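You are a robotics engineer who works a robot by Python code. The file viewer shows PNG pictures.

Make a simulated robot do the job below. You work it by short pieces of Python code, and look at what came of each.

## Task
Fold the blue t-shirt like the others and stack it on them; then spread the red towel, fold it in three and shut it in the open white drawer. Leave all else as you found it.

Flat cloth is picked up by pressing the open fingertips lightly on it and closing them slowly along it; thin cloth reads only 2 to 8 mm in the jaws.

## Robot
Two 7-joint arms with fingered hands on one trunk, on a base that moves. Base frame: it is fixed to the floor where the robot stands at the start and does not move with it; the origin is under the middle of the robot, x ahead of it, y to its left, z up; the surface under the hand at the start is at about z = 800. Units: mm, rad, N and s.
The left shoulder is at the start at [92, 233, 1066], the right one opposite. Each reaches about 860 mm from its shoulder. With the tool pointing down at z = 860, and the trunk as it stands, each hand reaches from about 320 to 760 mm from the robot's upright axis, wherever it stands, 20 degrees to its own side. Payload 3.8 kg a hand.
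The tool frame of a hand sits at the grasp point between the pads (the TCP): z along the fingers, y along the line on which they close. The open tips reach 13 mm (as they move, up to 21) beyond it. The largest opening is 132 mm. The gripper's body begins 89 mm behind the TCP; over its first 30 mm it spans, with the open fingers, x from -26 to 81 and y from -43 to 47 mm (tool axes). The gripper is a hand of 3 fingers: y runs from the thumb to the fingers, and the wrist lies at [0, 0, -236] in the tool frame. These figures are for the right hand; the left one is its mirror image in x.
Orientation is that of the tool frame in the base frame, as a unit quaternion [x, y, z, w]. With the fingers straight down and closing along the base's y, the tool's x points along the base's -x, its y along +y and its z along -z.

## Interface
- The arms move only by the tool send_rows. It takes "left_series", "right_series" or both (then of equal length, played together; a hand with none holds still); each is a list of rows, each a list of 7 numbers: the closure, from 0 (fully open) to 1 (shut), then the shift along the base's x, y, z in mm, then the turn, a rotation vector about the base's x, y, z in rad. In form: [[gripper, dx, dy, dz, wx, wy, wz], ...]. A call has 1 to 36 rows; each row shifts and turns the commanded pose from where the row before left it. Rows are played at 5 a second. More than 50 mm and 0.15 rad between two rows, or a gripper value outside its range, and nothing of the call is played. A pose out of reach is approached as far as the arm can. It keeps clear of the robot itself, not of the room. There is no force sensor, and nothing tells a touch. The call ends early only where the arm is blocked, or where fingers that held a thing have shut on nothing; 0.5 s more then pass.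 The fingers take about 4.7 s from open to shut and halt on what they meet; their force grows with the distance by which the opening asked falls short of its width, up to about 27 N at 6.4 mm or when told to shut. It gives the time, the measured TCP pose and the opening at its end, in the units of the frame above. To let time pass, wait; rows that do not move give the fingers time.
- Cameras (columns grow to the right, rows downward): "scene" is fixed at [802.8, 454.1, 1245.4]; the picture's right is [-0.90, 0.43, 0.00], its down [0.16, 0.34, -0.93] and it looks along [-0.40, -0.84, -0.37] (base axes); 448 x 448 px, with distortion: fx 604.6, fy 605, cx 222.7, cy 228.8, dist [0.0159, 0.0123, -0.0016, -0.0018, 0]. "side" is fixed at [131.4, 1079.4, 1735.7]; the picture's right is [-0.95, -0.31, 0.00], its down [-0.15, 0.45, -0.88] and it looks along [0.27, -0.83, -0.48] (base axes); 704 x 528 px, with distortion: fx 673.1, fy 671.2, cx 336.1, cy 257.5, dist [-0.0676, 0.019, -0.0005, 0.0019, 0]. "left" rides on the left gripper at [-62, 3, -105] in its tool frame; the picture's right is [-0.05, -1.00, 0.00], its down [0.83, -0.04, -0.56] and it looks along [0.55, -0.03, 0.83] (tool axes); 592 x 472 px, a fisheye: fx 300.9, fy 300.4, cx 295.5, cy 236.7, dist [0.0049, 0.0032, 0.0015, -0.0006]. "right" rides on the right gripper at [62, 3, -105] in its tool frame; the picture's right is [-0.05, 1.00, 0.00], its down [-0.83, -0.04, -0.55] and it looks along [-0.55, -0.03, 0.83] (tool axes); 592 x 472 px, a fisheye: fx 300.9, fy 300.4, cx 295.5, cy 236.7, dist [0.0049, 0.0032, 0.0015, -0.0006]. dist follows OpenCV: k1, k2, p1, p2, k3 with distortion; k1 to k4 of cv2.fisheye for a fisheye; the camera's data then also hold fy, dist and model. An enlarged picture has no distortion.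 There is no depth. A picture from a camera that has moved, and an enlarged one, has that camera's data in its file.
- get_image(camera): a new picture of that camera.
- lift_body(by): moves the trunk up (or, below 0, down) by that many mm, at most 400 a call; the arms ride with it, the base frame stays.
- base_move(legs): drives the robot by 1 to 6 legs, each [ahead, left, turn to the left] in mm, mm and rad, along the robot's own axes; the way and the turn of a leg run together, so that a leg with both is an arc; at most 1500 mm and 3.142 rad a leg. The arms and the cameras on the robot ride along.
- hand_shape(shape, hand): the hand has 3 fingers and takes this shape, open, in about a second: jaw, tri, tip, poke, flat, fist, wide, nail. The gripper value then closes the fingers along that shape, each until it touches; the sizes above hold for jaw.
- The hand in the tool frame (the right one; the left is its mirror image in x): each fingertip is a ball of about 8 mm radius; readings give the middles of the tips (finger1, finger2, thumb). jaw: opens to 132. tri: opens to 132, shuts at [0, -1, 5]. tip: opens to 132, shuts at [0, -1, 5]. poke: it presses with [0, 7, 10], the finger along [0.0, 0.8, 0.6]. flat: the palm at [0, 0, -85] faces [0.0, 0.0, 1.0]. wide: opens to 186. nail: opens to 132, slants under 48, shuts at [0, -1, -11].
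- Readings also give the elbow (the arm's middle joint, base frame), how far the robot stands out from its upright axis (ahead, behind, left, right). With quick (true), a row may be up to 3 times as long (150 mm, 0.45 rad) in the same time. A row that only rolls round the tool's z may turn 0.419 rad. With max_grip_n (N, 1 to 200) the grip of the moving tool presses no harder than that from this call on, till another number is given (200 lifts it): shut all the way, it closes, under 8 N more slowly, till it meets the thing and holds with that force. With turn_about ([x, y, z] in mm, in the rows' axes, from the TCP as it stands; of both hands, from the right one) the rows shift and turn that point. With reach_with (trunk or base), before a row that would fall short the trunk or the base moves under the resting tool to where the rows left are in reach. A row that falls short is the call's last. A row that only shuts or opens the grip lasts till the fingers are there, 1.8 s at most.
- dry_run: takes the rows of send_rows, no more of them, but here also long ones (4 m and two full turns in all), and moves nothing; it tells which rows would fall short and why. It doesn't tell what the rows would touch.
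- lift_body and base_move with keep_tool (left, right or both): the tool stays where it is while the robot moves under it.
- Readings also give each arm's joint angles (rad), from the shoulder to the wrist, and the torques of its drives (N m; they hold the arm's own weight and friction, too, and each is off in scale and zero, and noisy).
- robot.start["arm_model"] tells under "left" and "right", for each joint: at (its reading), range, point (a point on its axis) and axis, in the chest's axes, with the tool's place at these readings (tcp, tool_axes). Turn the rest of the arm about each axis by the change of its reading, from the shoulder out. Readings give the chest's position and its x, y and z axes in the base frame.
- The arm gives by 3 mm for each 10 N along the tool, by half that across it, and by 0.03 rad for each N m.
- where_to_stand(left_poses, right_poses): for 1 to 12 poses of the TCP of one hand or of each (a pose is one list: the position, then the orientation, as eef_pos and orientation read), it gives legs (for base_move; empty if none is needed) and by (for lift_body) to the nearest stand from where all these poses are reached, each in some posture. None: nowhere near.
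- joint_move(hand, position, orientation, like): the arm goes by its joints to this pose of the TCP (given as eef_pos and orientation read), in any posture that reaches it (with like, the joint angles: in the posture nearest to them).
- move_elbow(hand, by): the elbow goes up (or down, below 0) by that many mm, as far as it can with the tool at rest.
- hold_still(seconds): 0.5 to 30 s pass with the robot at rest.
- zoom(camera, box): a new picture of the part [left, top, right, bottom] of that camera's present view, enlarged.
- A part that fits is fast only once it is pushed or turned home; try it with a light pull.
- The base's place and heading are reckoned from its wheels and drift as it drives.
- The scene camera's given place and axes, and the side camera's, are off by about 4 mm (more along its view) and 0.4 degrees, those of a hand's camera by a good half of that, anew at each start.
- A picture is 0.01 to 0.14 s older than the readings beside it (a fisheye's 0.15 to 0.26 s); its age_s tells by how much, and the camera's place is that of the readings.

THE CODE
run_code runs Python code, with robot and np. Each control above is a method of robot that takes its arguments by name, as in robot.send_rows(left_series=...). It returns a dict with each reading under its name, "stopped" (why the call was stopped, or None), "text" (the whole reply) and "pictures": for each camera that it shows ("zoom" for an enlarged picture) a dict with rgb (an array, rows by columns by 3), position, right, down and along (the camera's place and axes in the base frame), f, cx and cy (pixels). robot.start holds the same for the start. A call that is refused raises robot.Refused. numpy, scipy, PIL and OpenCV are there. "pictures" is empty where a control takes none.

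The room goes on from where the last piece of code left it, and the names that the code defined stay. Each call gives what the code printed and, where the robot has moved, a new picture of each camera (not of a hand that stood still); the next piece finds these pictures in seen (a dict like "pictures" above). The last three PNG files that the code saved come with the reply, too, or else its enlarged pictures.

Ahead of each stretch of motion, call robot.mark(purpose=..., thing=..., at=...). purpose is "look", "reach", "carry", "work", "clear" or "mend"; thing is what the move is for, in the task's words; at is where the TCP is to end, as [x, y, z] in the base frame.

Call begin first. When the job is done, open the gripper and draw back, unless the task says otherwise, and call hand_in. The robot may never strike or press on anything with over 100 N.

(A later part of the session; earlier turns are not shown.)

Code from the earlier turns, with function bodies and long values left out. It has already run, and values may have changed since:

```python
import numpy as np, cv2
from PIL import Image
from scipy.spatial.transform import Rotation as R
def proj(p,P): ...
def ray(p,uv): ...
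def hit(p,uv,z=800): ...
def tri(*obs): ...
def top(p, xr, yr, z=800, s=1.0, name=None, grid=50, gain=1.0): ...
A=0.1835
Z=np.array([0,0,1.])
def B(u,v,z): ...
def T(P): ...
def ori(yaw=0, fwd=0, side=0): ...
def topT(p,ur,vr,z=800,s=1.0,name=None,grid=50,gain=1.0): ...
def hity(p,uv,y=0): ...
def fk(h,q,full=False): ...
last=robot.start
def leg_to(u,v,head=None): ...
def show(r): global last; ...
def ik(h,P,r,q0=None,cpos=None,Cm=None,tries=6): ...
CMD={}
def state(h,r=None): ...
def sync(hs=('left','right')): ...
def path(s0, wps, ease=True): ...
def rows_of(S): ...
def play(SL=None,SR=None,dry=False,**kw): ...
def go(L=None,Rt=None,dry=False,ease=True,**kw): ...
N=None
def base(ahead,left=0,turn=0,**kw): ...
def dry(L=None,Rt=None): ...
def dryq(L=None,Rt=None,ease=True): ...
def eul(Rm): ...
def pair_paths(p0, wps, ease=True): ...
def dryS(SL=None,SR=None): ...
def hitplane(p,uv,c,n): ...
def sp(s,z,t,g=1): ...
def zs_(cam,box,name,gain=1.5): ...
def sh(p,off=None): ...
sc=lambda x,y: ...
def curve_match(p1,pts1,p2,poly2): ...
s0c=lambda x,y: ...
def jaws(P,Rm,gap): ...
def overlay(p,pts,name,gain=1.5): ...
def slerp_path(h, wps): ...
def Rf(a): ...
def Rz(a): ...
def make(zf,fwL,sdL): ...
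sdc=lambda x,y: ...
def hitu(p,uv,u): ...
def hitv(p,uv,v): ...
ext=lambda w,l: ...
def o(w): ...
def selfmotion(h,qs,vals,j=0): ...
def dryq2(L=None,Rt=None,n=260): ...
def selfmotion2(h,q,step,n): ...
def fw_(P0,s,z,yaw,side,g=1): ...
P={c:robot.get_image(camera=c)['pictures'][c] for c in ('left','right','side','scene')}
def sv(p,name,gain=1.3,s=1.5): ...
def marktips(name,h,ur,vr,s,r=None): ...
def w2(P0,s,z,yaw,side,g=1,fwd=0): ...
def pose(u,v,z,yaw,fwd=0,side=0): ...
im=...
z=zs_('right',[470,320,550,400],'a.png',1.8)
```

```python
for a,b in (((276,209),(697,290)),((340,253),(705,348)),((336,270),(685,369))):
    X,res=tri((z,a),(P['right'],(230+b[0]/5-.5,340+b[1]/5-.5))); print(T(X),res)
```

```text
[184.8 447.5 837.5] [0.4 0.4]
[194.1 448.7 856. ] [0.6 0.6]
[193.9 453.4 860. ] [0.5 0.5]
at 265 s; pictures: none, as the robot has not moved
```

```python
def ham(cu,cv,z,psi,half,tL,tR,g,dzR=-4.2):
    c,s=np.cos(np.radians(psi)),np.sin(np.radians(psi))
    return ([cu+half*c,cv+half*s,z,psi-90,-tL*c,-tL*s,g],[cu-half*c,cv-half*s,z+dzR,psi+90,tR*c,tR*s,g])
def scoop(E,sg,span,th,zt,xin=52,hin=25.5,g=None,psi=-4.5):
    # E: edge point; sg=+1 far end (left), -1 near end (right)
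    c,s=np.cos(np.radians(psi)),np.sin(np.radians(psi)); t=np.radians(th)
    x=xin-span/2*np.cos(t)-4.7*np.sin(t); h=hin-span/2*np.sin(t)+4.7*np.cos(t)
    return [E[0]-sg*x*c,E[1]-sg*x*s,zt+h,psi-90*sg,-sg*th*c,-sg*th*s,1-(span-16)/132 if g is None else g]
EL=np.array([714,583.]); ER=np.array([412.5,607.])
def ride(s,b):
    x,y,h=last['robot x, y, heading']; b0=T([x,y,0])[:2]; dh=np.radians(b[2])-(h-A)
    Rm=R.from_rotvec(Z*dh); c,sn=np.cos(dh),np.sin(dh)
    p=np.array(b[:2])+np.array([[c,-sn],[sn,c]])@(s[:2]-b0); e=np.array(eul(Rm*ori(*s[3:6])),float); e[0]+=360*np.round((s[3]+np.degrees(dh)-e[0])/360)
    return np.r_[p,s[2],e,s[6]],dh
def vdry(b,Lw,Rw):
    kw={}
    for h,w in (('left',Lw),('right',Rw)):
        s0,dh=ride(CMD[h],b); a=np.array(rows_of(path(s0,w))); Rm=R.from_rotvec(-Z*dh)
        a[:,1:4]=Rm.apply(a[:,1:4]); a[:,4:7]=Rm.apply(a[:,4:7]); kw[h+'_series']=a.tolist()
    r=robot.dry_run(**kw); t='\n'.join(l for l in r['text'].split('\n') if 'fingertips' not in l)[:700]; print(b,t); return t.startswith('every row')
up=lambda s,dz: [s[0],s[1],s[2]+dz]+list(s[3:])
def seq():
    L=[(5,up(scoop(EL,1,66,17,801.5),35)),(7,scoop(EL,1,66,17,801.5)),(9,scoop(EL,1,43,26,801.5)),(10,scoop(EL,1,28,26,801.5))]
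    Rr=[(5,up(scoop(ER,-1,66,17,797.3),35)),(7,scoop(ER,-1,66,17,797.3)),(9,scoop(ER,-1,43,26,797.3)),(10,scoop(ER,-1,28,26,797.3))]
    for t,p in ((13,(563,595,900,-4.5,115,18,18)),(17,(580,520,970,35,115,14,12)),(21,(590,440,985,75,115,12,8))):
        a,b=ham(*p,1); L.append((t,a)); Rr.append((t,b))
    return L,Rr
for b in ((61,515,0),(65,540,-12),(65,560,-15),(68,580,-20),(68,620,-25)):
    vdry(b,*seq())
```

```text
(61, 515, 0) left hand would fall short: row 4, 5, 6, 7, 8, 9, 10, 11, 12, 13 (row 4: the arm is stretched; short by 7.0 mm and 0.122 rad; another posture of the arm reaches the last pose; with reach_with the robot looks for a place from which the rows are in reach)
right hand would fall short: row 11, 12, 13 (row 11: the arm would meet the other arm; short by 4.0 mm and 0.0 rad; another posture of the arm reaches the last pose; with reach_with the robot looks for a place from which the rows are in reach)
(65, 540, -12) every row is in reach
(65, 560, -15) every row is in reach
(68, 580, -20) every row is in reach
(68, 620, -25) every row is in reach
at 265 s; pictures: scene, side
```

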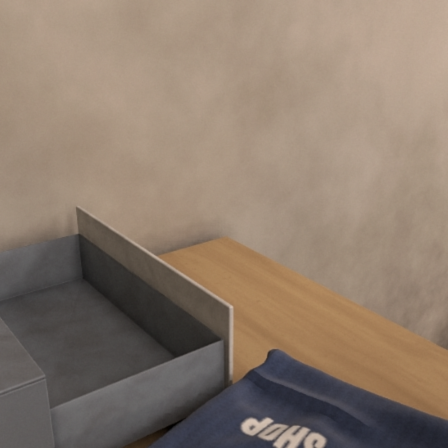

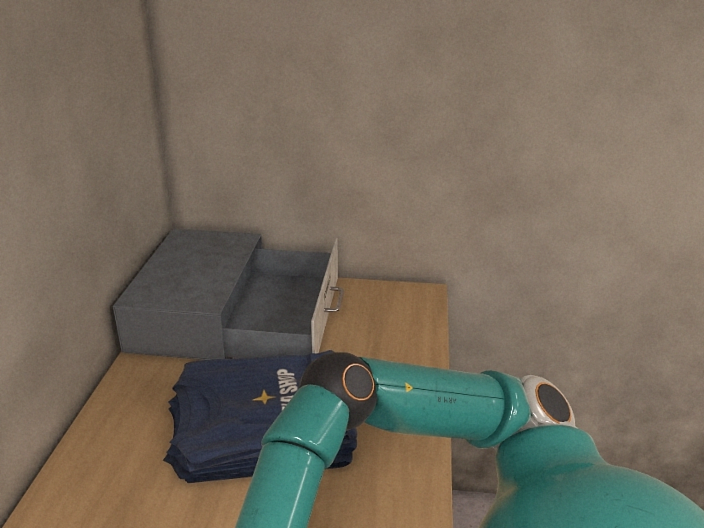

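```python
L,Rr=seq()
for dv in (550,530):
    L2,R2=list(L),list(Rr)
    for t,p in ((24,(625,-150+dv,985,90,115,12,6)),(27,(645,-290+dv,960,90,115,12,3)),(29,(645,-348+dv,900,90,115,10,0)),(31,(645,-348+dv,835,90,122,10,0))):
        a,b=ham(*p,1); L2.append((t,a)); R2.append((t,b))
    vdry((65,545,-15),L2,R2)
print(leg_to(65,545,A-np.radians(15)))
```

```text
(65, 545, -15) every row is in reach
(65, 545, -15) every row is in reach
[0.544585216480647, 30.0097558457761, -0.2622993877991494]
at 265 s; pictures: scene, side
```

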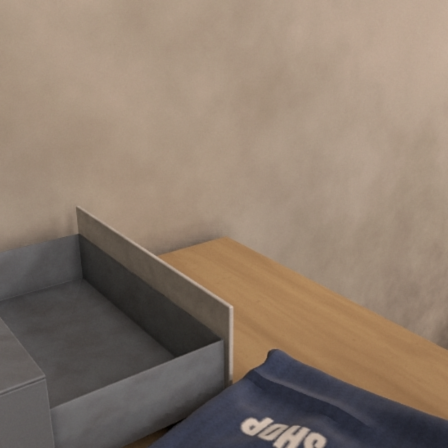

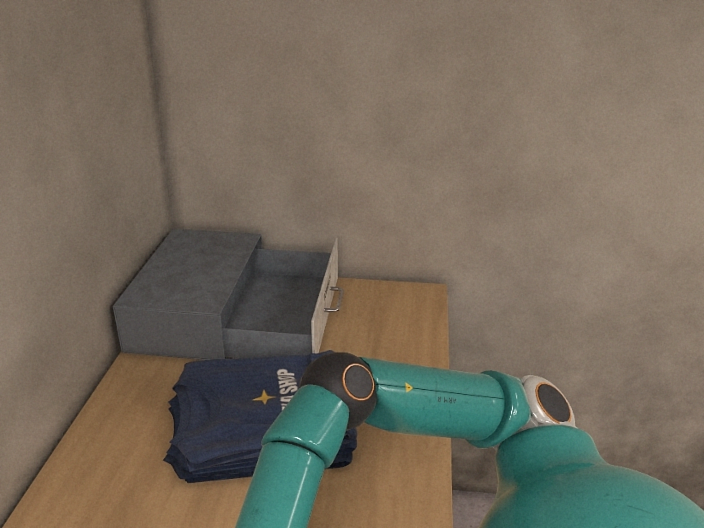

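```python
hl=up(scoop(EL,1,66,17,801.5),30); hr=up(scoop(ER,-1,66,17,797.3),30)
robot.mark(purpose='reach',thing='red towel (both short ends)',at=B(*hl[:3]).tolist())
r=show(robot.base_move(legs=[leg_to(65,545,A-np.radians(15))])); sync()
if not r['stopped']:
    Lw=[(12,hl)];Rw=[(12,hr)]
    if dryq(Lw,Rw):
        r=go(Lw,Rw); print([l for l in r['text'].split('\n') if 'reach' in l])
```

```text
t 266.1 stopped None
base [ 60.1 544.3] -0.26 chest [ 105.7  533.3 1054.8] trunk [-356.0, 126.0]
left [728.5 537.1 884.6] gap 38.8 z [-0.02 -0.25 -0.97] y [ 0.36  0.9  -0.24] q [ 1.89  0.96 -1.07  1.19 -1.46  1.55 -1.02] elb [ 528.6  810.2 1067.1]
right [490.2 610.9 881.2] gap 37.6 z [-0.02 -0.08 -1.  ] y [-0.39 -0.92  0.08] q [ 2.66  0.18 -1.83  1.33 -0.88  1.25  0.02] elb [ 369.8  375.9 1214. ]
every row is in reach
t 269.0 stopped None
base [ 60.1 544.4] -0.26 chest [ 105.4  533.9 1055.6] trunk [-356.0, 126.0]
left [694.5 585.  852.2] gap 47.2 z [-0.29  0.02 -0.96] y [ 0.95 -0.08 -0.29] q [ 1.91  0.84 -1.15  0.95 -1.44  1.87 -2.39] elb [ 533.6  770.6 1058. ]
right [430.9 605.3 847.1] gap 47.6 z [ 0.29 -0.02 -0.96] y [-0.95  0.07 -0.29] q [ 2.66  0.26 -1.74  1.87 -1.45  1.08  1.95] elb [ 368.9  353.8 1225.9]
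left meas-cmd [-0.5  0.5  0.4 -0.2 -0.  -0.1] tips [[-11.8, 32.3, 6.1], [12.0, 32.4, 5.5], [0.1, -33.0, 4.4]]
right meas-cmd [-0.6 -0.2 -0.5 -0.1 -0.1  0. ] tips [[11.7, 32.6, 6.2], [-12.2, 32.4, 6.3], [0.1, -34.0, 4.0]]
[]
at 269 s; pictures: scene, right, left, side
```

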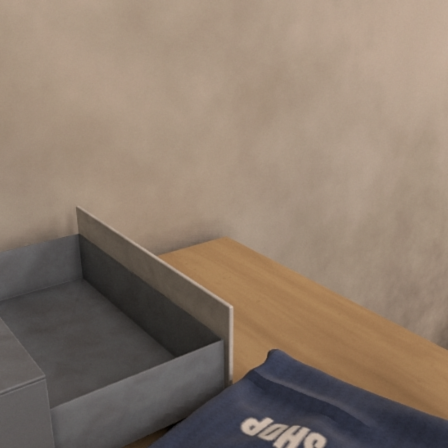

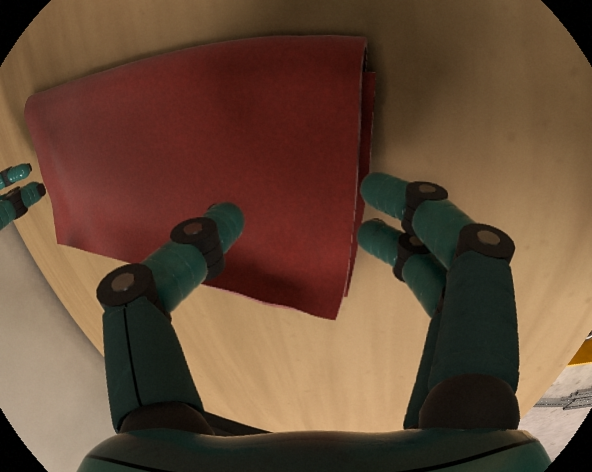

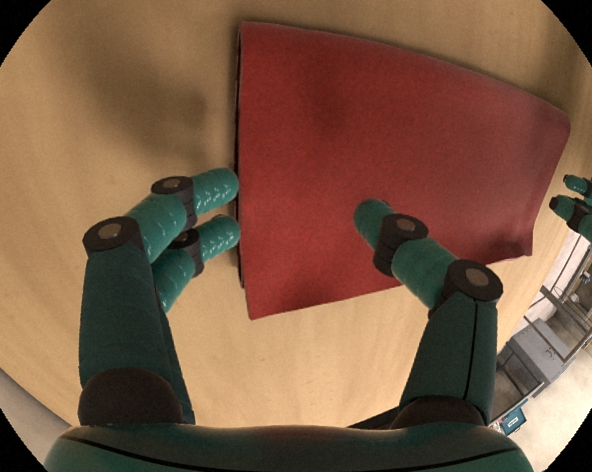

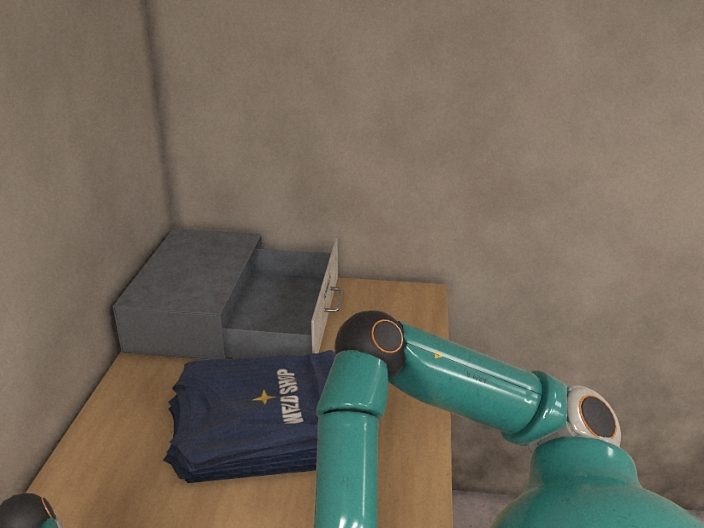

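```python
topT(seen['left'],(600,780),(490,690),z=815,s=4,name='a.png',gain=1.6,grid=20); marktips('a.png','left',(600,780),(490,690),4)
topT(seen['right'],(350,530),(510,710),z=811,s=4,name='b.png',gain=1.8,grid=20); marktips('b.png','right',(350,530),(510,710),4)
zs_('right',[300,20,450,170],'c.png',2.2)
print(T(seen['left']['position']),T(seen['right']['position']))
```

```text
left [722.6 570.9 836.9]
left [724.7 594.6 837.4]
left [661.8 587.7 857.7]
right [400.7 595.9 831.7]
right [402.7 619.7 831.7]
right [464.5 602.7 853.1]
[723.3 519.7 951.1] [392.6 545.7 945.8]
at 269 s; pictures: a.png, b.png, c.png
```

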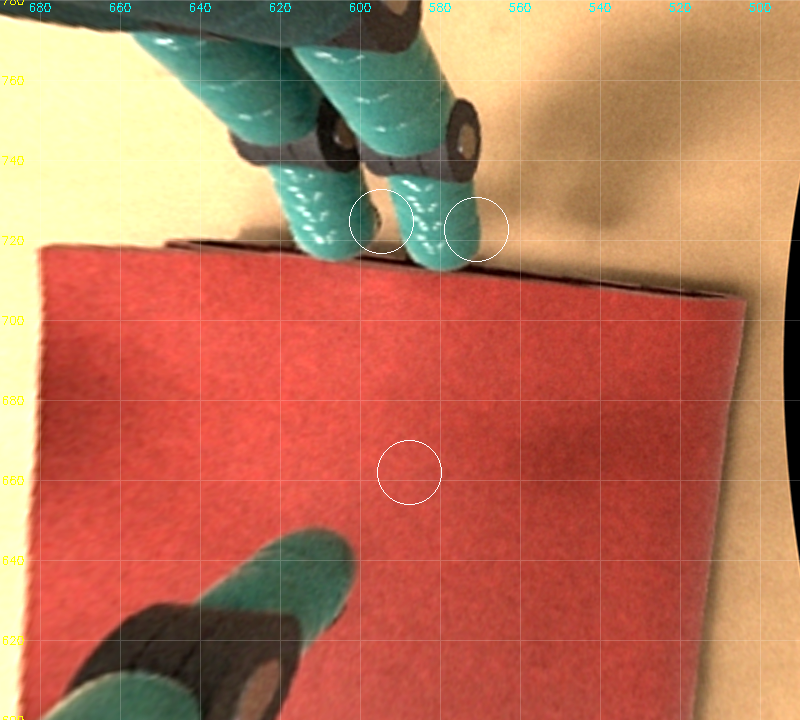

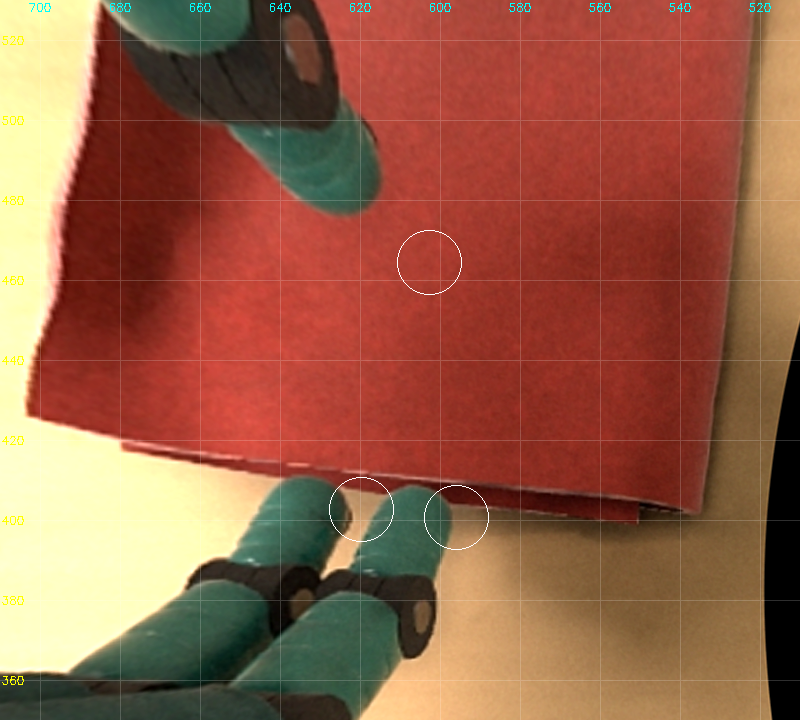

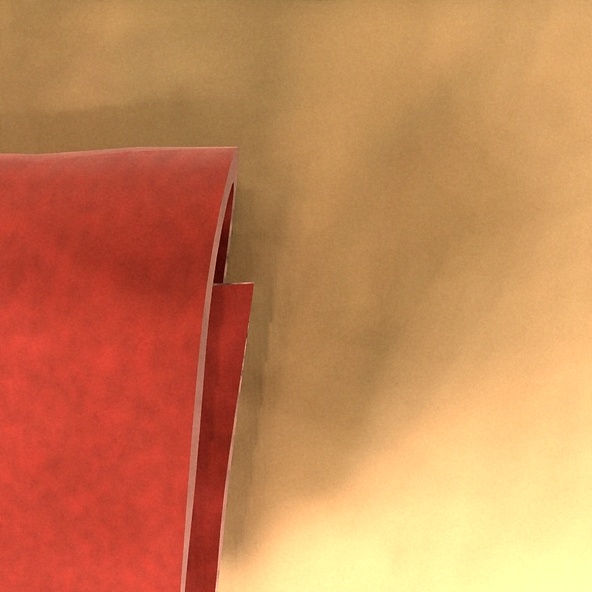

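```python
EL=np.array([715,580.]); ER=np.array([406.5,606.])
Lw=[(5,scoop(EL,1,66,17,801.5))];Rw=[(5,scoop(ER,-1,66,17,797.3))]
print(np.round(Lw[0][1],1),np.round(Rw[0][1],1))
robot.mark(purpose='reach',thing='red towel (both short ends)',at=B(*Lw[0][1][:3]).tolist())
r=go(Lw,Rw); print([l for l in r['text'].split('\n') if 'reach' in l])
def tips(h,r=None):
    r=last if r is None else r
    return np.array([T(np.array(r[h+'_eef_pos'])+R.from_quat(r[h+'_orientation']).apply(p)) for p in r[h+'_fingertips']])
print(tips('left'),tips('right'))
```

```text
[ 6.960e+02  5.815e+02  8.218e+02 -9.450e+01 -1.690e+01  1.300e+00
  6.000e-01] [ 4.255e+02  6.045e+02  8.176e+02  8.550e+01  1.690e+01 -1.300e+00
  6.000e-01]
t 270.4 stopped None
base [ 60.1 544.4] -0.26 chest [ 104.7  534.  1055.6] trunk [-356.0, 126.0]
left [697.  581.6 825.7] gap 47.6 z [-0.28  0.02 -0.96] y [ 0.96 -0.07 -0.28] q [ 1.87  0.81 -1.16  0.93 -1.46  1.82 -2.4 ] elb [ 533.9  766.4 1045.1]
right [424.6 604.8 820.1] gap 47.6 z [ 0.28 -0.02 -0.96] y [-0.96  0.07 -0.29] q [ 2.62  0.22 -1.78  1.88 -1.51  1.04  2.  ] elb [ 374.3  361.8 1211. ]
left meas-cmd [ 1.   0.1  3.9  0.   0.5 -0.1] tips [[-11.7, 29.6, 5.8], [12.0, 30.2, 5.1], [0.1, -33.0, 4.4]]
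right meas-cmd [-0.9  0.3  2.5 -0.1 -0.4 -0. ] tips [[11.6, 30.9, 4.7], [-11.9, 31.0, 4.9], [0.1, -34.0, 4.0]]
[]
[[722.8 567.9 811.7]
 [725.3 591.5 812.2]
 [664.2 584.1 830.9]] [[395.5 595.4 806.8]
 [397.3 618.8 806.5]
 [458.2 602.1 826. ]]
at 270 s; pictures: scene, right, left, side
```

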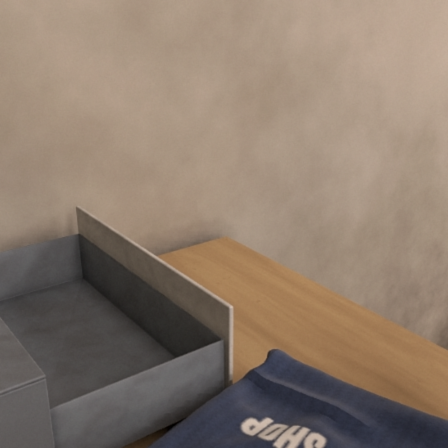

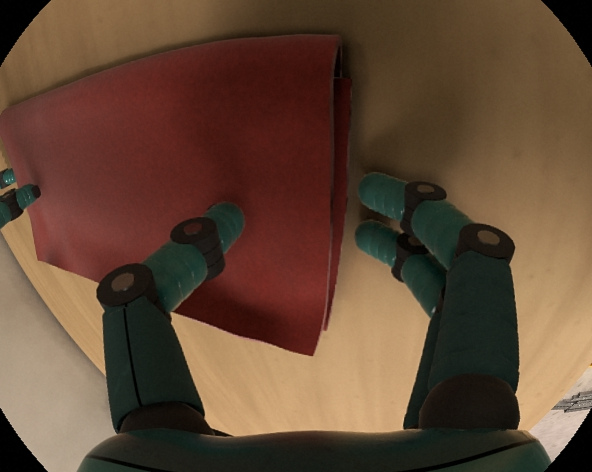

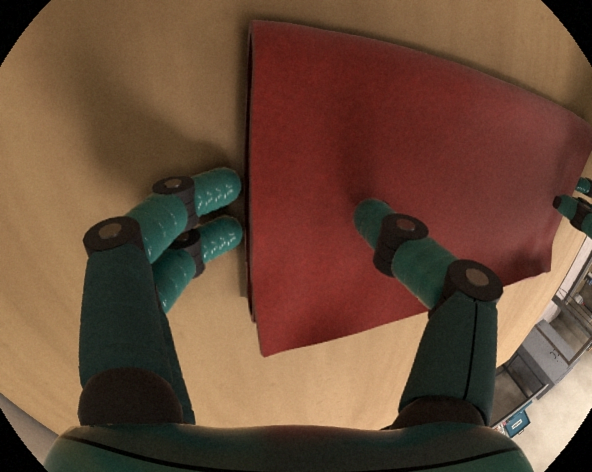

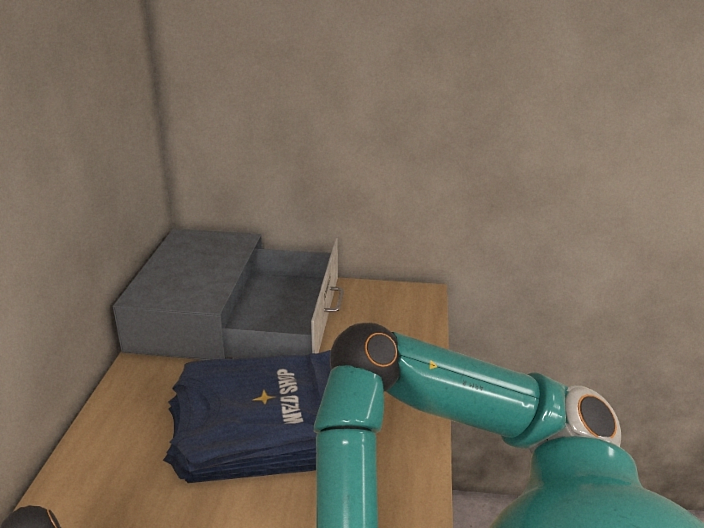

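```python
pr=[(2,58,19),(4,50,22),(6,43,26),(8,35,28),(10,28,28)]
Lw=[(t,scoop(EL,1,sp,th,803.5,xin=51,hin=25)) for t,sp,th in pr]+[(12,[N]*6+[1]),(14,[N]*7)]
Rw=[(t,scoop(ER,-1,sp,th,798.5,xin=52,hin=25)) for t,sp,th in pr]+[(12,[N]*6+[1]),(14,[N]*7)]
if dryq(Lw,Rw,ease=False):
    robot.mark(purpose='work',thing='red towel (pinch both ends)',at=B(*Lw[4][1][:3]).tolist())
    r=go(Lw,Rw,ease=False); print([l for l in r['text'].split('\n') if 'reach' in l])
    print(tips('left'),tips('right'))
    zs_('left',[170,80,430,340],'a.png',1.8); zs_('right',[170,80,430,340],'b.png',2.0)
```

```text
every row is in reach
t 273.6 stopped None
base [ 60.1 544.4] -0.26 chest [ 105.6  534.  1054.7] trunk [-356.0, 126.0]
left [679.  582.7 827. ] gap 7.2 z [-0.47  0.04 -0.88] y [ 0.88 -0.06 -0.47] q [ 1.9   0.7  -1.17  0.68 -1.4   1.98 -2.51] elb [ 534.   729.7 1039. ]
right [442.9 603.4 821. ] gap 8.4 z [ 0.46 -0.04 -0.89] y [-0.88  0.07 -0.46] q [ 2.68  0.17 -1.82  1.94 -1.71  1.08  2.21] elb [ 365.7  381.7 1219.1]
left meas-cmd [ 0.3 -0.2  0.9 -0.   0.1  0.3] tips [[-12.3, 8.3, 4.0], [12.2, 7.3, 3.9], [0.4, -4.9, 0.4]]
right meas-cmd [-0.9  0.3 -0.1 -0.3 -0.3 -0.1] tips [[12.4, 7.7, 3.8], [-11.3, 7.5, 3.1], [-0.2, -6.9, 1.0]]
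[]
[[683.6 570.1 819.5]
 [684.5 594.6 820.2]
 [674.5 583.4 828.9]] [[437.  591.4 814.1]
 [438.6 615.1 814.8]
 [449.5 603.1 823.3]]
at 274 s; pictures: scene, right, left, side, a.png, b.png
```

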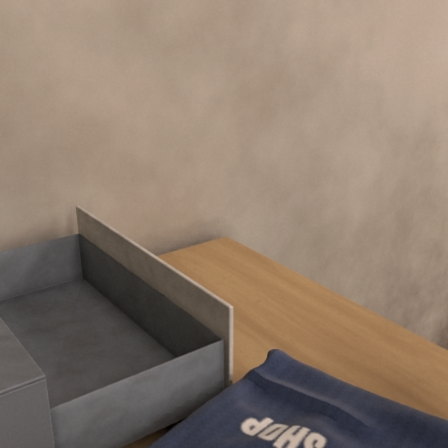

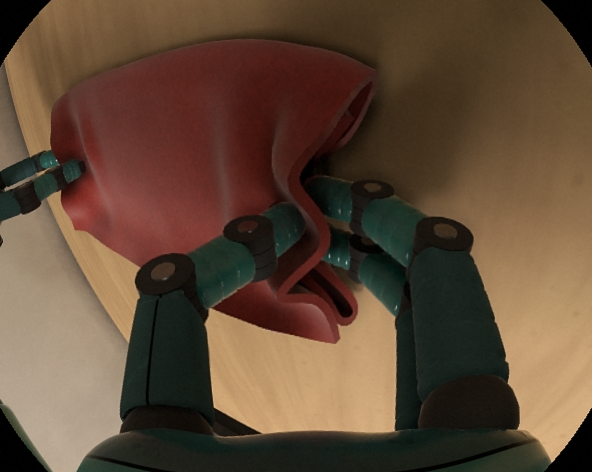

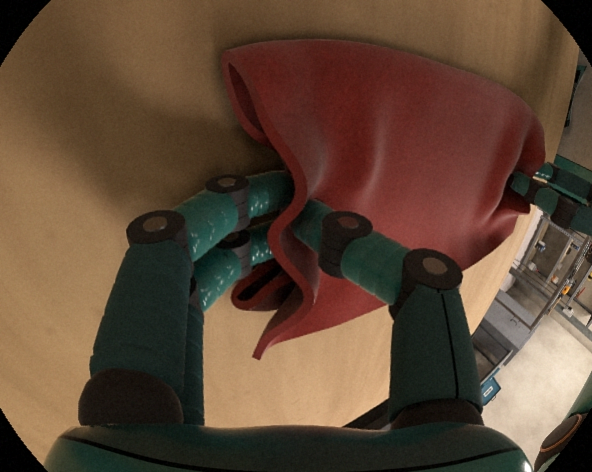

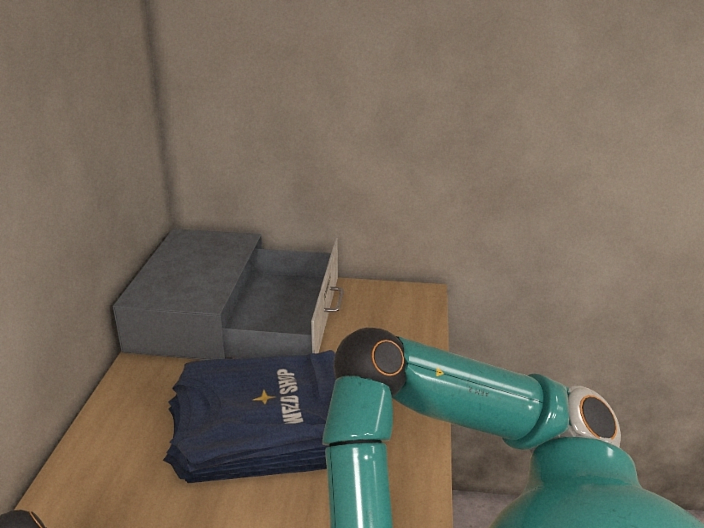

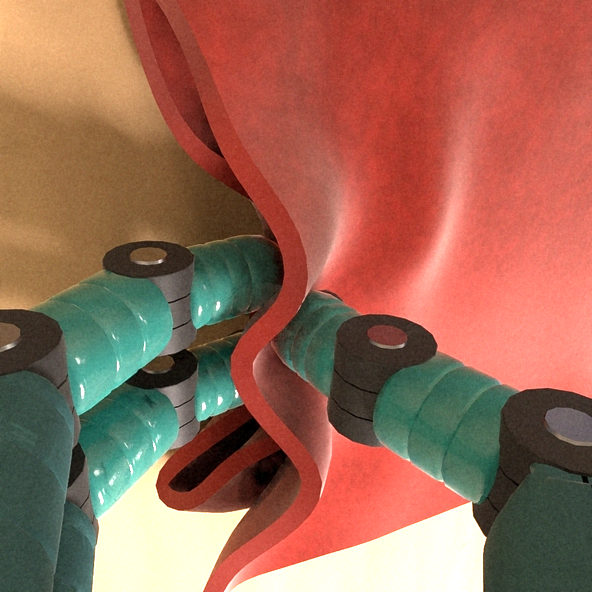

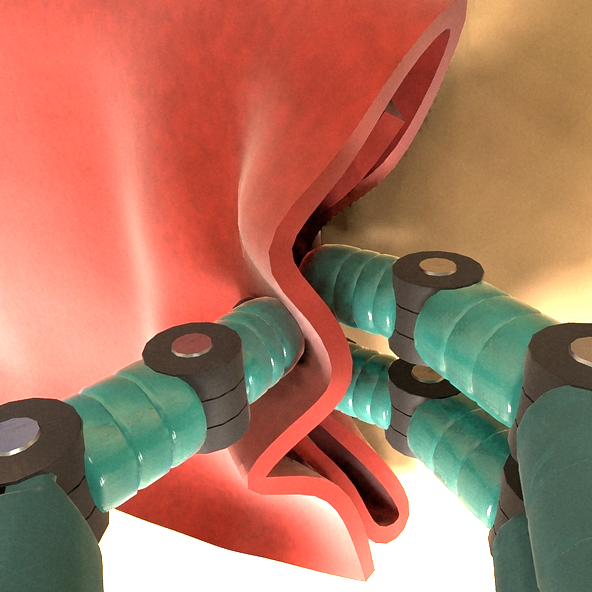

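```python
def zg(cam,box,name,gam=0.5):
    z=robot.zoom(camera=cam,box=box)['pictures']['zoom'];Image.fromarray((255*(z['rgb']/255.)**gam).astype(np.uint8)).save(name);return z
za=zg('left',[225,110,335,220],'a.png'); zb=zg('right',[275,115,385,225],'b.png'); zc=zg('left',[215,210,335,330],'c.png')
```

```text
at 274 s; pictures: a.png, b.png, c.png
```

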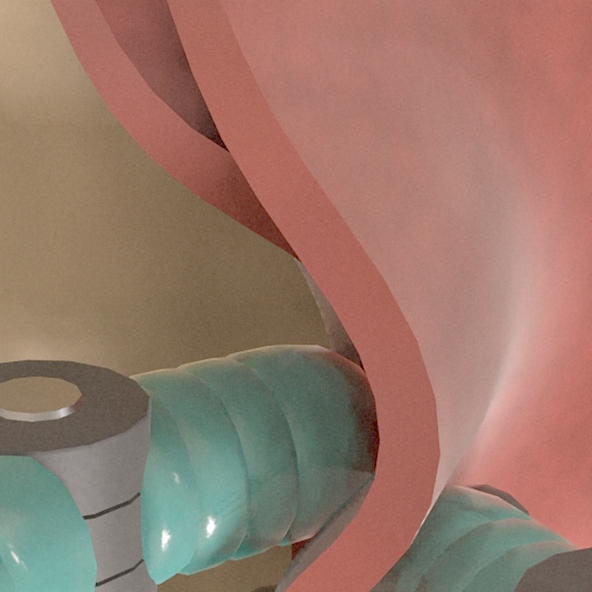

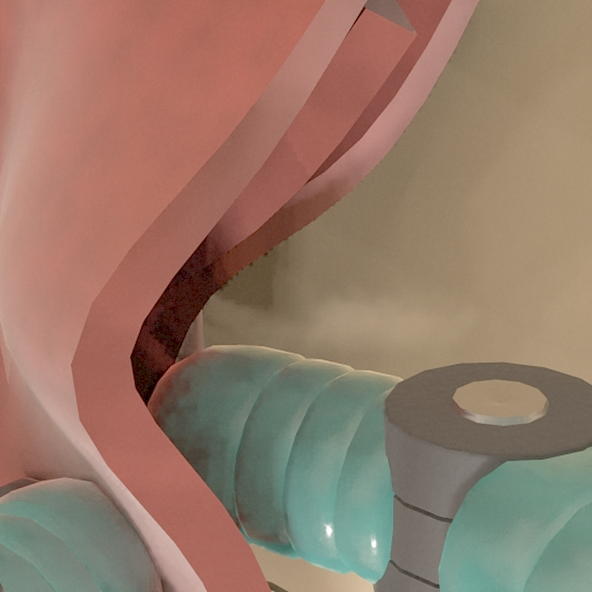

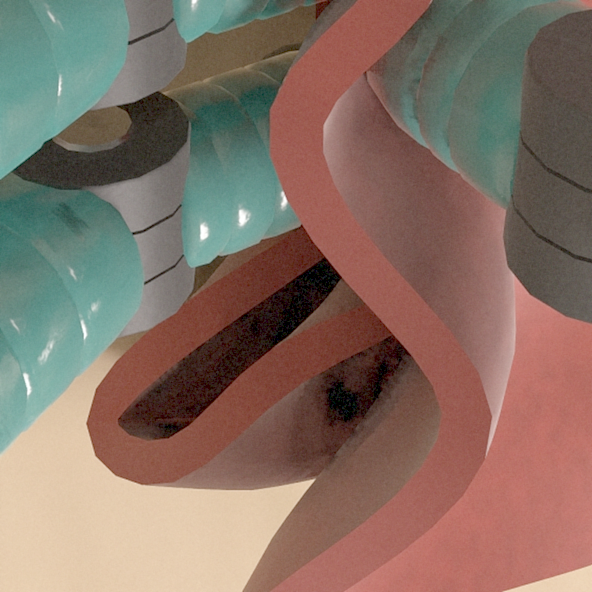

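```python
Lw=[(3,scoop(EL,1,44,22,803.5,xin=53,hin=28)),(9,scoop(EL,1,76,14,803.5,xin=60,hin=33))]
Rw=[(3,scoop(ER,-1,44,22,798.5,xin=54,hin=28)),(9,scoop(ER,-1,76,14,798.5,xin=60,hin=33))]
if dryq(Lw,Rw,ease=False):
    robot.mark(purpose='mend',thing='red towel (open to grip all three layers)',at=B(*Lw[-1][1][:3]).tolist())
    r=go(Lw,Rw,ease=False); print([l for l in r['text'].split('\n') if 'reach' in l])
    print(tips('left'),tips('right'))
```

```text
every row is in reach
t 275.9 stopped None
base [ 60.1 544.4] -0.26 chest [ 105.8  534.  1055. ] trunk [-356.0, 126.0]
left [693.4 581.  831.5] gap 58.8 z [-0.24  0.02 -0.97] y [ 0.97 -0.08 -0.24] q [ 1.88  0.87 -1.18  1.06 -1.45  1.78 -2.34] elb [ 532.7  782.9 1052. ]
right [428.5 603.6 826.5] gap 58.4 z [ 0.24 -0.02 -0.97] y [-0.97  0.07 -0.24] q [ 2.58  0.25 -1.74  1.85 -1.46  1.08  1.92] elb [ 381.   347.3 1204. ]
left meas-cmd [ 0.3 -0.7 -0.4 -0.3  0.2 -0.1] tips [[-11.5, 37.1, 4.5], [12.0, 37.4, 5.3], [-0.6, -39.7, 4.0]]
right meas-cmd [ 0.1 -0.6 -0.4  0.2 -0.3  0.1] tips [[12.1, 37.5, 6.4], [-11.8, 37.0, 4.7], [0.2, -38.9, 3.6]]
[]
[[727.3 566.7 818.3]
 [729.3 590.1 817.4]
 [653.9 583.6 837.1]] [[392.9 594.1 811.4]
 [394.7 617.9 813.1]
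 [467.1 600.6 832.2]]
at 276 s; pictures: scene, right, left, side
```

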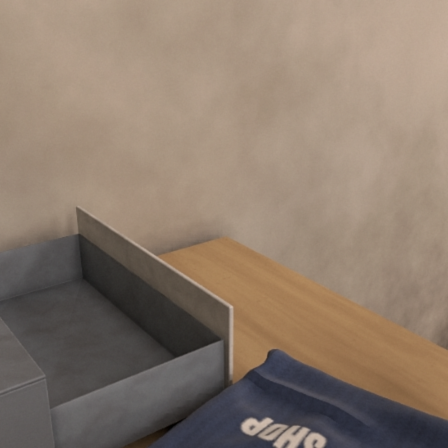

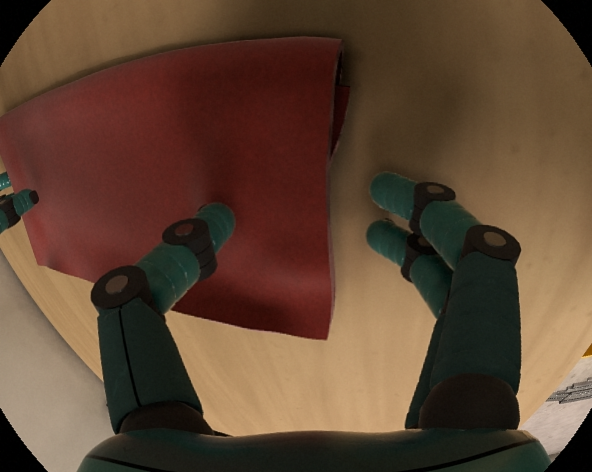

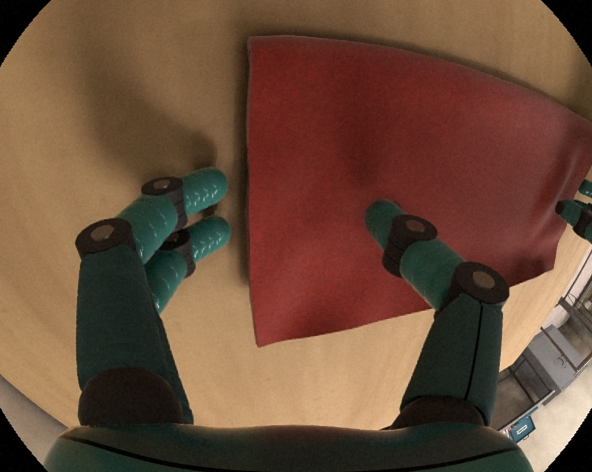

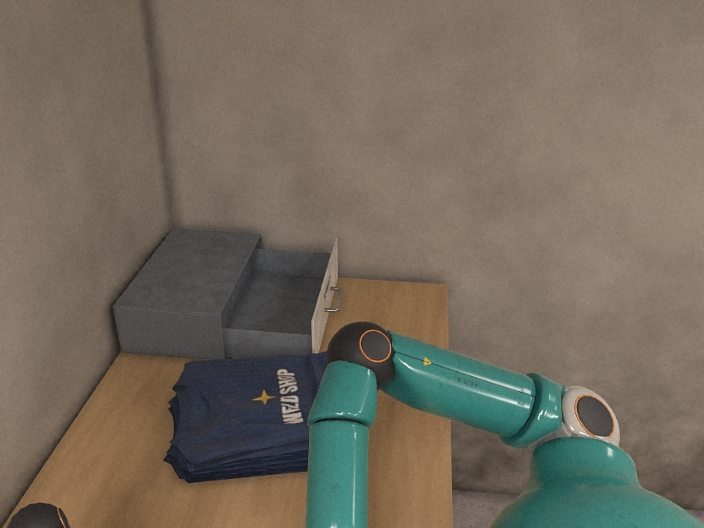

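```python
za=zg('left',[150,20,400,360],'a.png',.6); zb=zg('right',[200,20,450,360],'b.png',.6); zc=zg('left',[480,90,592,290],'c.png',.6)
```

```text
at 276 s; pictures: a.png, b.png, c.png
```

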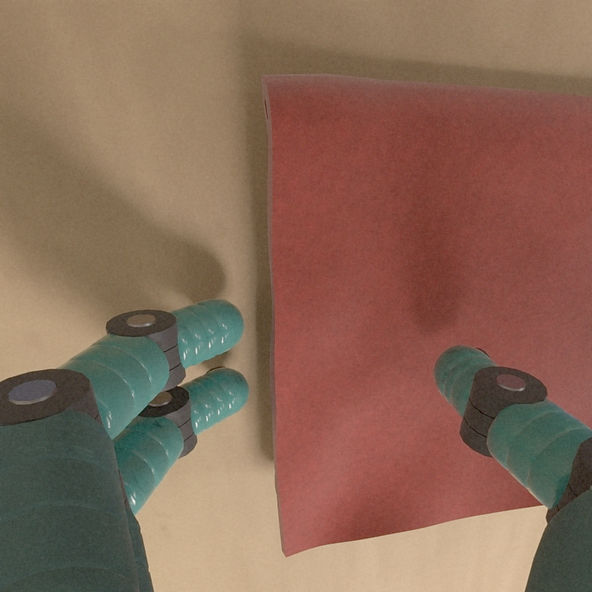

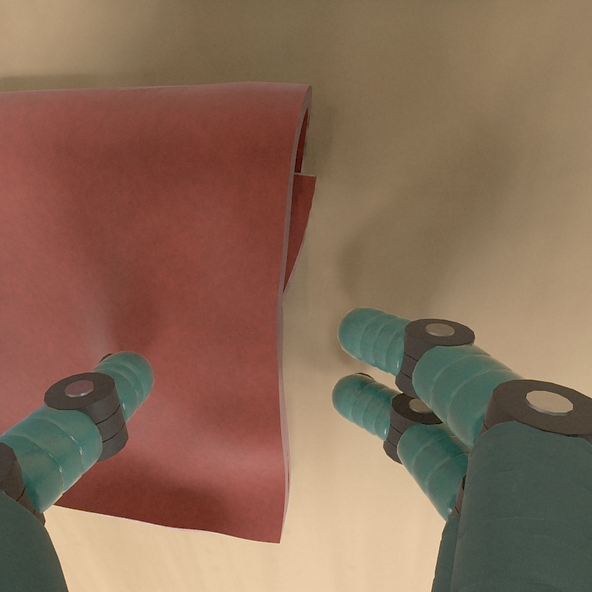

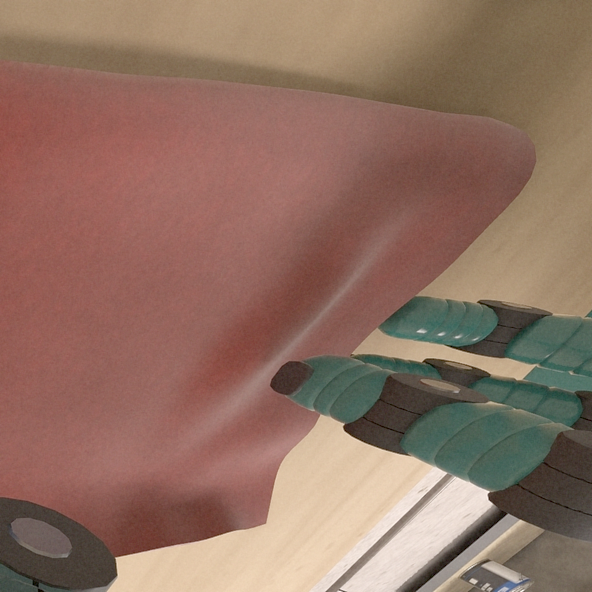

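```python
for z in (826,832,838):
    print(z,[T(hit(zc,p,z)).round(0).tolist() for p in ((400,215),(310,325),(230,405))])
print(T(hit(zb,(100,320),826)))
topT(seen['left'],(600,780),(490,690),z=822,s=4,name='a.png',gain=1.6,grid=20); marktips('a.png','left',(600,780),(490,690),4)
topT(seen['right'],(350,530),(510,710),z=818,s=4,name='b.png',gain=2.0,grid=20); marktips('b.png','right',(350,530),(510,710),4)
print(T(seen['left']['position']),T(seen['right']['position']))
```

```text
826 [[473.0, 553.0, 826.0], [478.0, 585.0, 826.0], [490.0, 612.0, 826.0]]
832 [[487.0, 551.0, 832.0], [492.0, 581.0, 832.0], [503.0, 607.0, 832.0]]
838 [[501.0, 549.0, 838.0], [505.0, 577.0, 838.0], [516.0, 602.0, 838.0]]
[468.6 584.1 826. ]
left [727.3 566.7 818.3]
left [729.3 590.1 817.4]
left [653.9 583.6 837.1]
right [392.9 594.1 811.4]
right [394.7 617.9 813.1]
right [467.1 600.6 832.2]
[716.5 516.3 932. ] [396.2 543.4 927. ]
at 276 s; pictures: a.png, b.png
```

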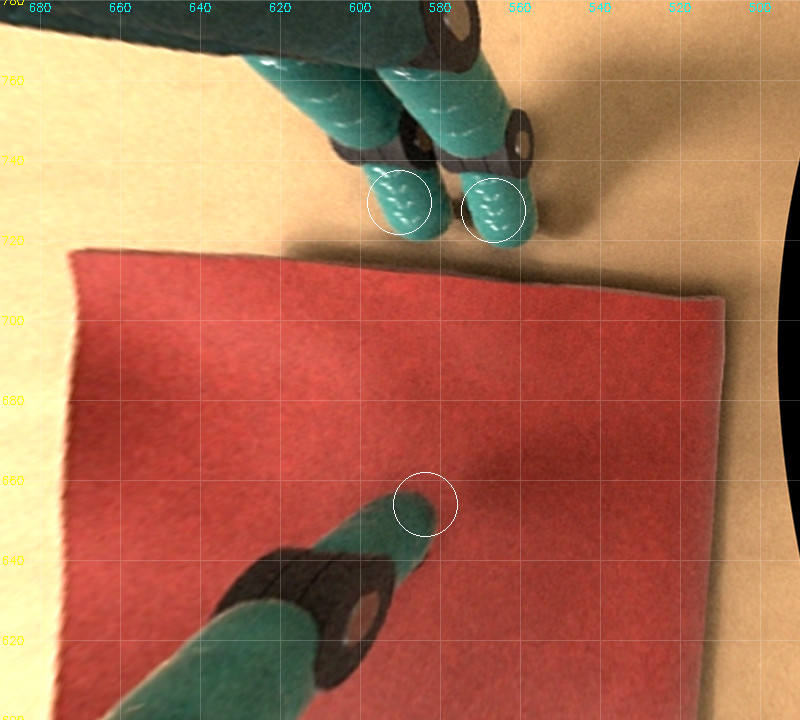

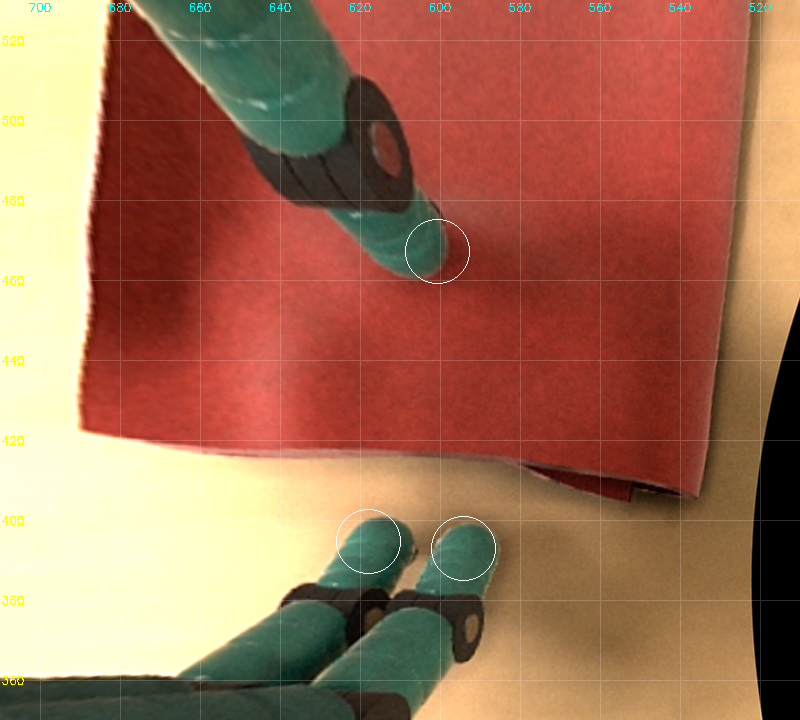

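```python
EL=np.array([713,580.]); ER=np.array([411,605.])
def sc2(E,sg,zt,xo,ho,xi,hi,g=None):
    sp=np.hypot(xi-xo,hi-ho); th=np.degrees(np.arctan2(hi-ho,xi-xo))
    return scoop(E,sg,sp,th,zt,xin=xi,hin=hi,g=g)
Rw=[(2,sc2(ER,-1,798.5,-16,20,64,46)),(7,sc2(ER,-1,798.5,-14,20,92,47)),(10,sc2(ER,-1,798.5,-13,14,100,29)),(18,sc2(ER,-1,798.5,-12,13,60,28)),(21,sc2(ER,-1,798.5,-11,7.5,59,21))]
Lw=[(17,[N]*7),(21,sc2(EL,1,803.5,-11,7.5,59,21))]
print(np.round([w for t,w in Rw],2))
if dryq(Lw,Rw,ease=False):
    robot.mark(purpose='mend',thing='red towel (smooth the end and press on all layers)',at=B(*Rw[-1][1][:3]).tolist())
    r=go(Lw,Rw,ease=False); print([l for l in r['text'].split('\n') if 'reach' in l])
    print(tips('left'),tips('right'))
```

```text
[[ 4.3348e+02  6.0323e+02  8.3597e+02  8.5500e+01  1.7950e+01 -1.4100e+00
   4.8000e-01]
 [ 4.4872e+02  6.0203e+02  8.3655e+02  8.5500e+01  1.4250e+01 -1.1200e+00
   2.9000e-01]
 [ 4.5375e+02  6.0164e+02  8.2466e+02  8.5500e+01  7.5400e+00 -5.9000e-01
   2.6000e-01]
 [ 4.3397e+02  6.0319e+02  8.2360e+02  8.5500e+01  1.1730e+01 -9.2000e-01
   5.6000e-01]
 [ 4.3404e+02  6.0319e+02  8.1736e+02  8.5500e+01  1.0880e+01 -8.6000e-01
   5.8000e-01]]
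every row is in reach
t 280.6 stopped None
base [ 60.1 544.4] -0.26 chest [ 105.4  533.9 1055. ] trunk [-356.0, 126.0]
left [690.6 581.7 824.3] gap 55.2 z [-0.18  0.01 -0.98] y [ 0.98 -0.08 -0.18] q [ 1.86  0.92 -1.18  1.17 -1.48  1.72 -2.28] elb [ 530.6  798.6 1049. ]
right [433.4 602.3 818.4] gap 54.8 z [ 0.19 -0.02 -0.98] y [-0.98  0.08 -0.19] q [ 2.54  0.26 -1.74  1.81 -1.43  1.09  1.84] elb [ 387.9  342.2 1190.1]
left meas-cmd [ 0.7 -0.1  1.9  0.   0.3 -0.1] tips [[-11.6, 34.7, 5.3], [11.5, 34.7, 5.5], [0.0, -36.9, 3.2]]
right meas-cmd [-0.7 -0.9  1.  -0.1 -0.2 -0.1] tips [[11.7, 33.9, 5.5], [-12.1, 34.1, 5.5], [-0.1, -36.9, 3.9]]
[]
[[722.8 567.6 812.7]
 [724.5 590.6 812.5]
 [653.9 584.6 827.9]] [[400.3 593.2 806.7]
 [402.  616.9 806.6]
 [470.3 599.5 821.4]]
at 281 s; pictures: scene, right, left, side
```

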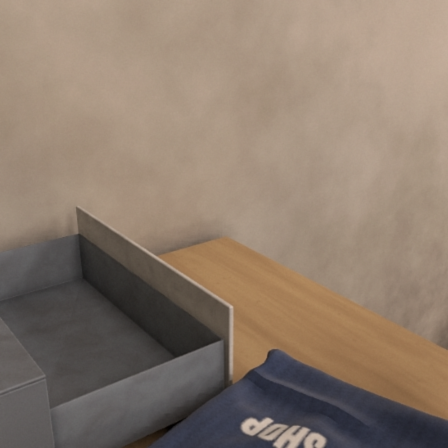

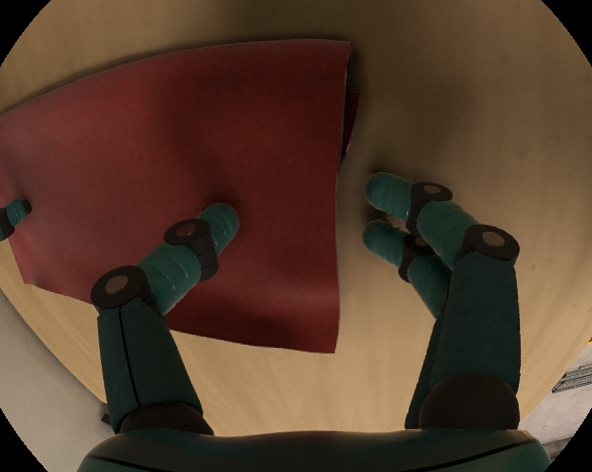

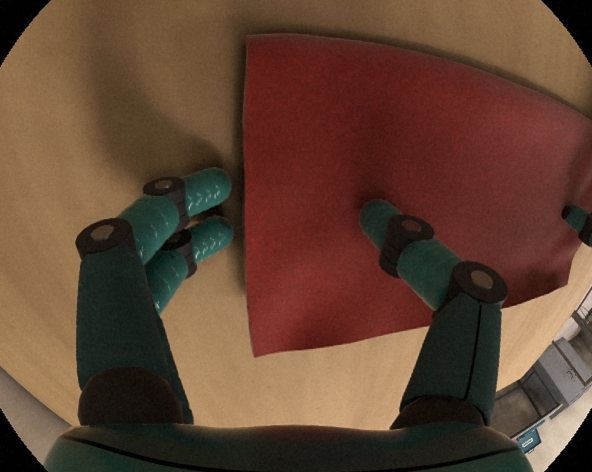

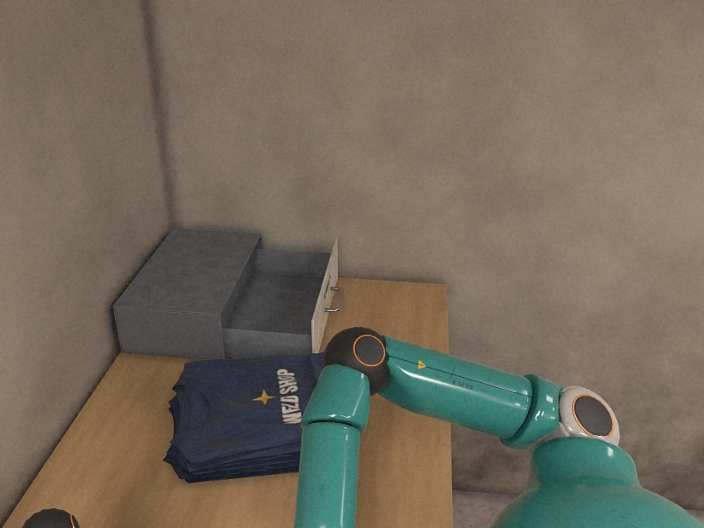

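```python
Lw=[(3,sc2(EL,1,803.5,-10,9,59,18))]; Rw=[(3,sc2(ER,-1,798.5,-10,9,59,17.5))]
r=go(Lw,Rw,ease=False)
print(tips('left'),tips('right'))
za=zg('left',[150,20,400,360],'a.png',.6); zb=zg('right',[200,20,450,360],'b.png',.6)
```

```text
t 281.6 stopped None
base [ 60.1 544.4] -0.26 chest [ 105.5  534.  1055. ] trunk [-356.0, 126.0]
left [689.4 582.4 822.6] gap 54.0 z [-0.13  0.01 -0.99] y [ 0.99 -0.08 -0.13] q [ 1.84  0.95 -1.18  1.25 -1.51  1.68 -2.24] elb [ 528.7  810.1 1049.8]
right [434.2 602.2 816.9] gap 53.6 z [ 0.12 -0.01 -0.99] y [-0.99  0.08 -0.12] q [ 2.5   0.27 -1.72  1.76 -1.37  1.11  1.76] elb [ 392.5  334.  1179.9]
left meas-cmd [ 0.3  0.5  0.9  0.  -0.1 -0.1] tips [[-11.6, 34.7, 5.3], [11.5, 34.7, 5.5], [0.7, -35.4, 4.2]]
right meas-cmd [-0.7 -0.9  0.5 -0.  -0.3  0.2] tips [[12.1, 34.6, 4.3], [-12.0, 34.2, 4.8], [0.3, -36.0, 4.1]]
[[722.2 568.2 812.8]
 [723.9 591.2 812.6]
 [654.  585.8 823. ]] [[399.5 592.8 808.5]
 [401.8 616.8 808.2]
 [470.3 599.  817.1]]
at 282 s; pictures: scene, right, left, side, a.png, b.png
```

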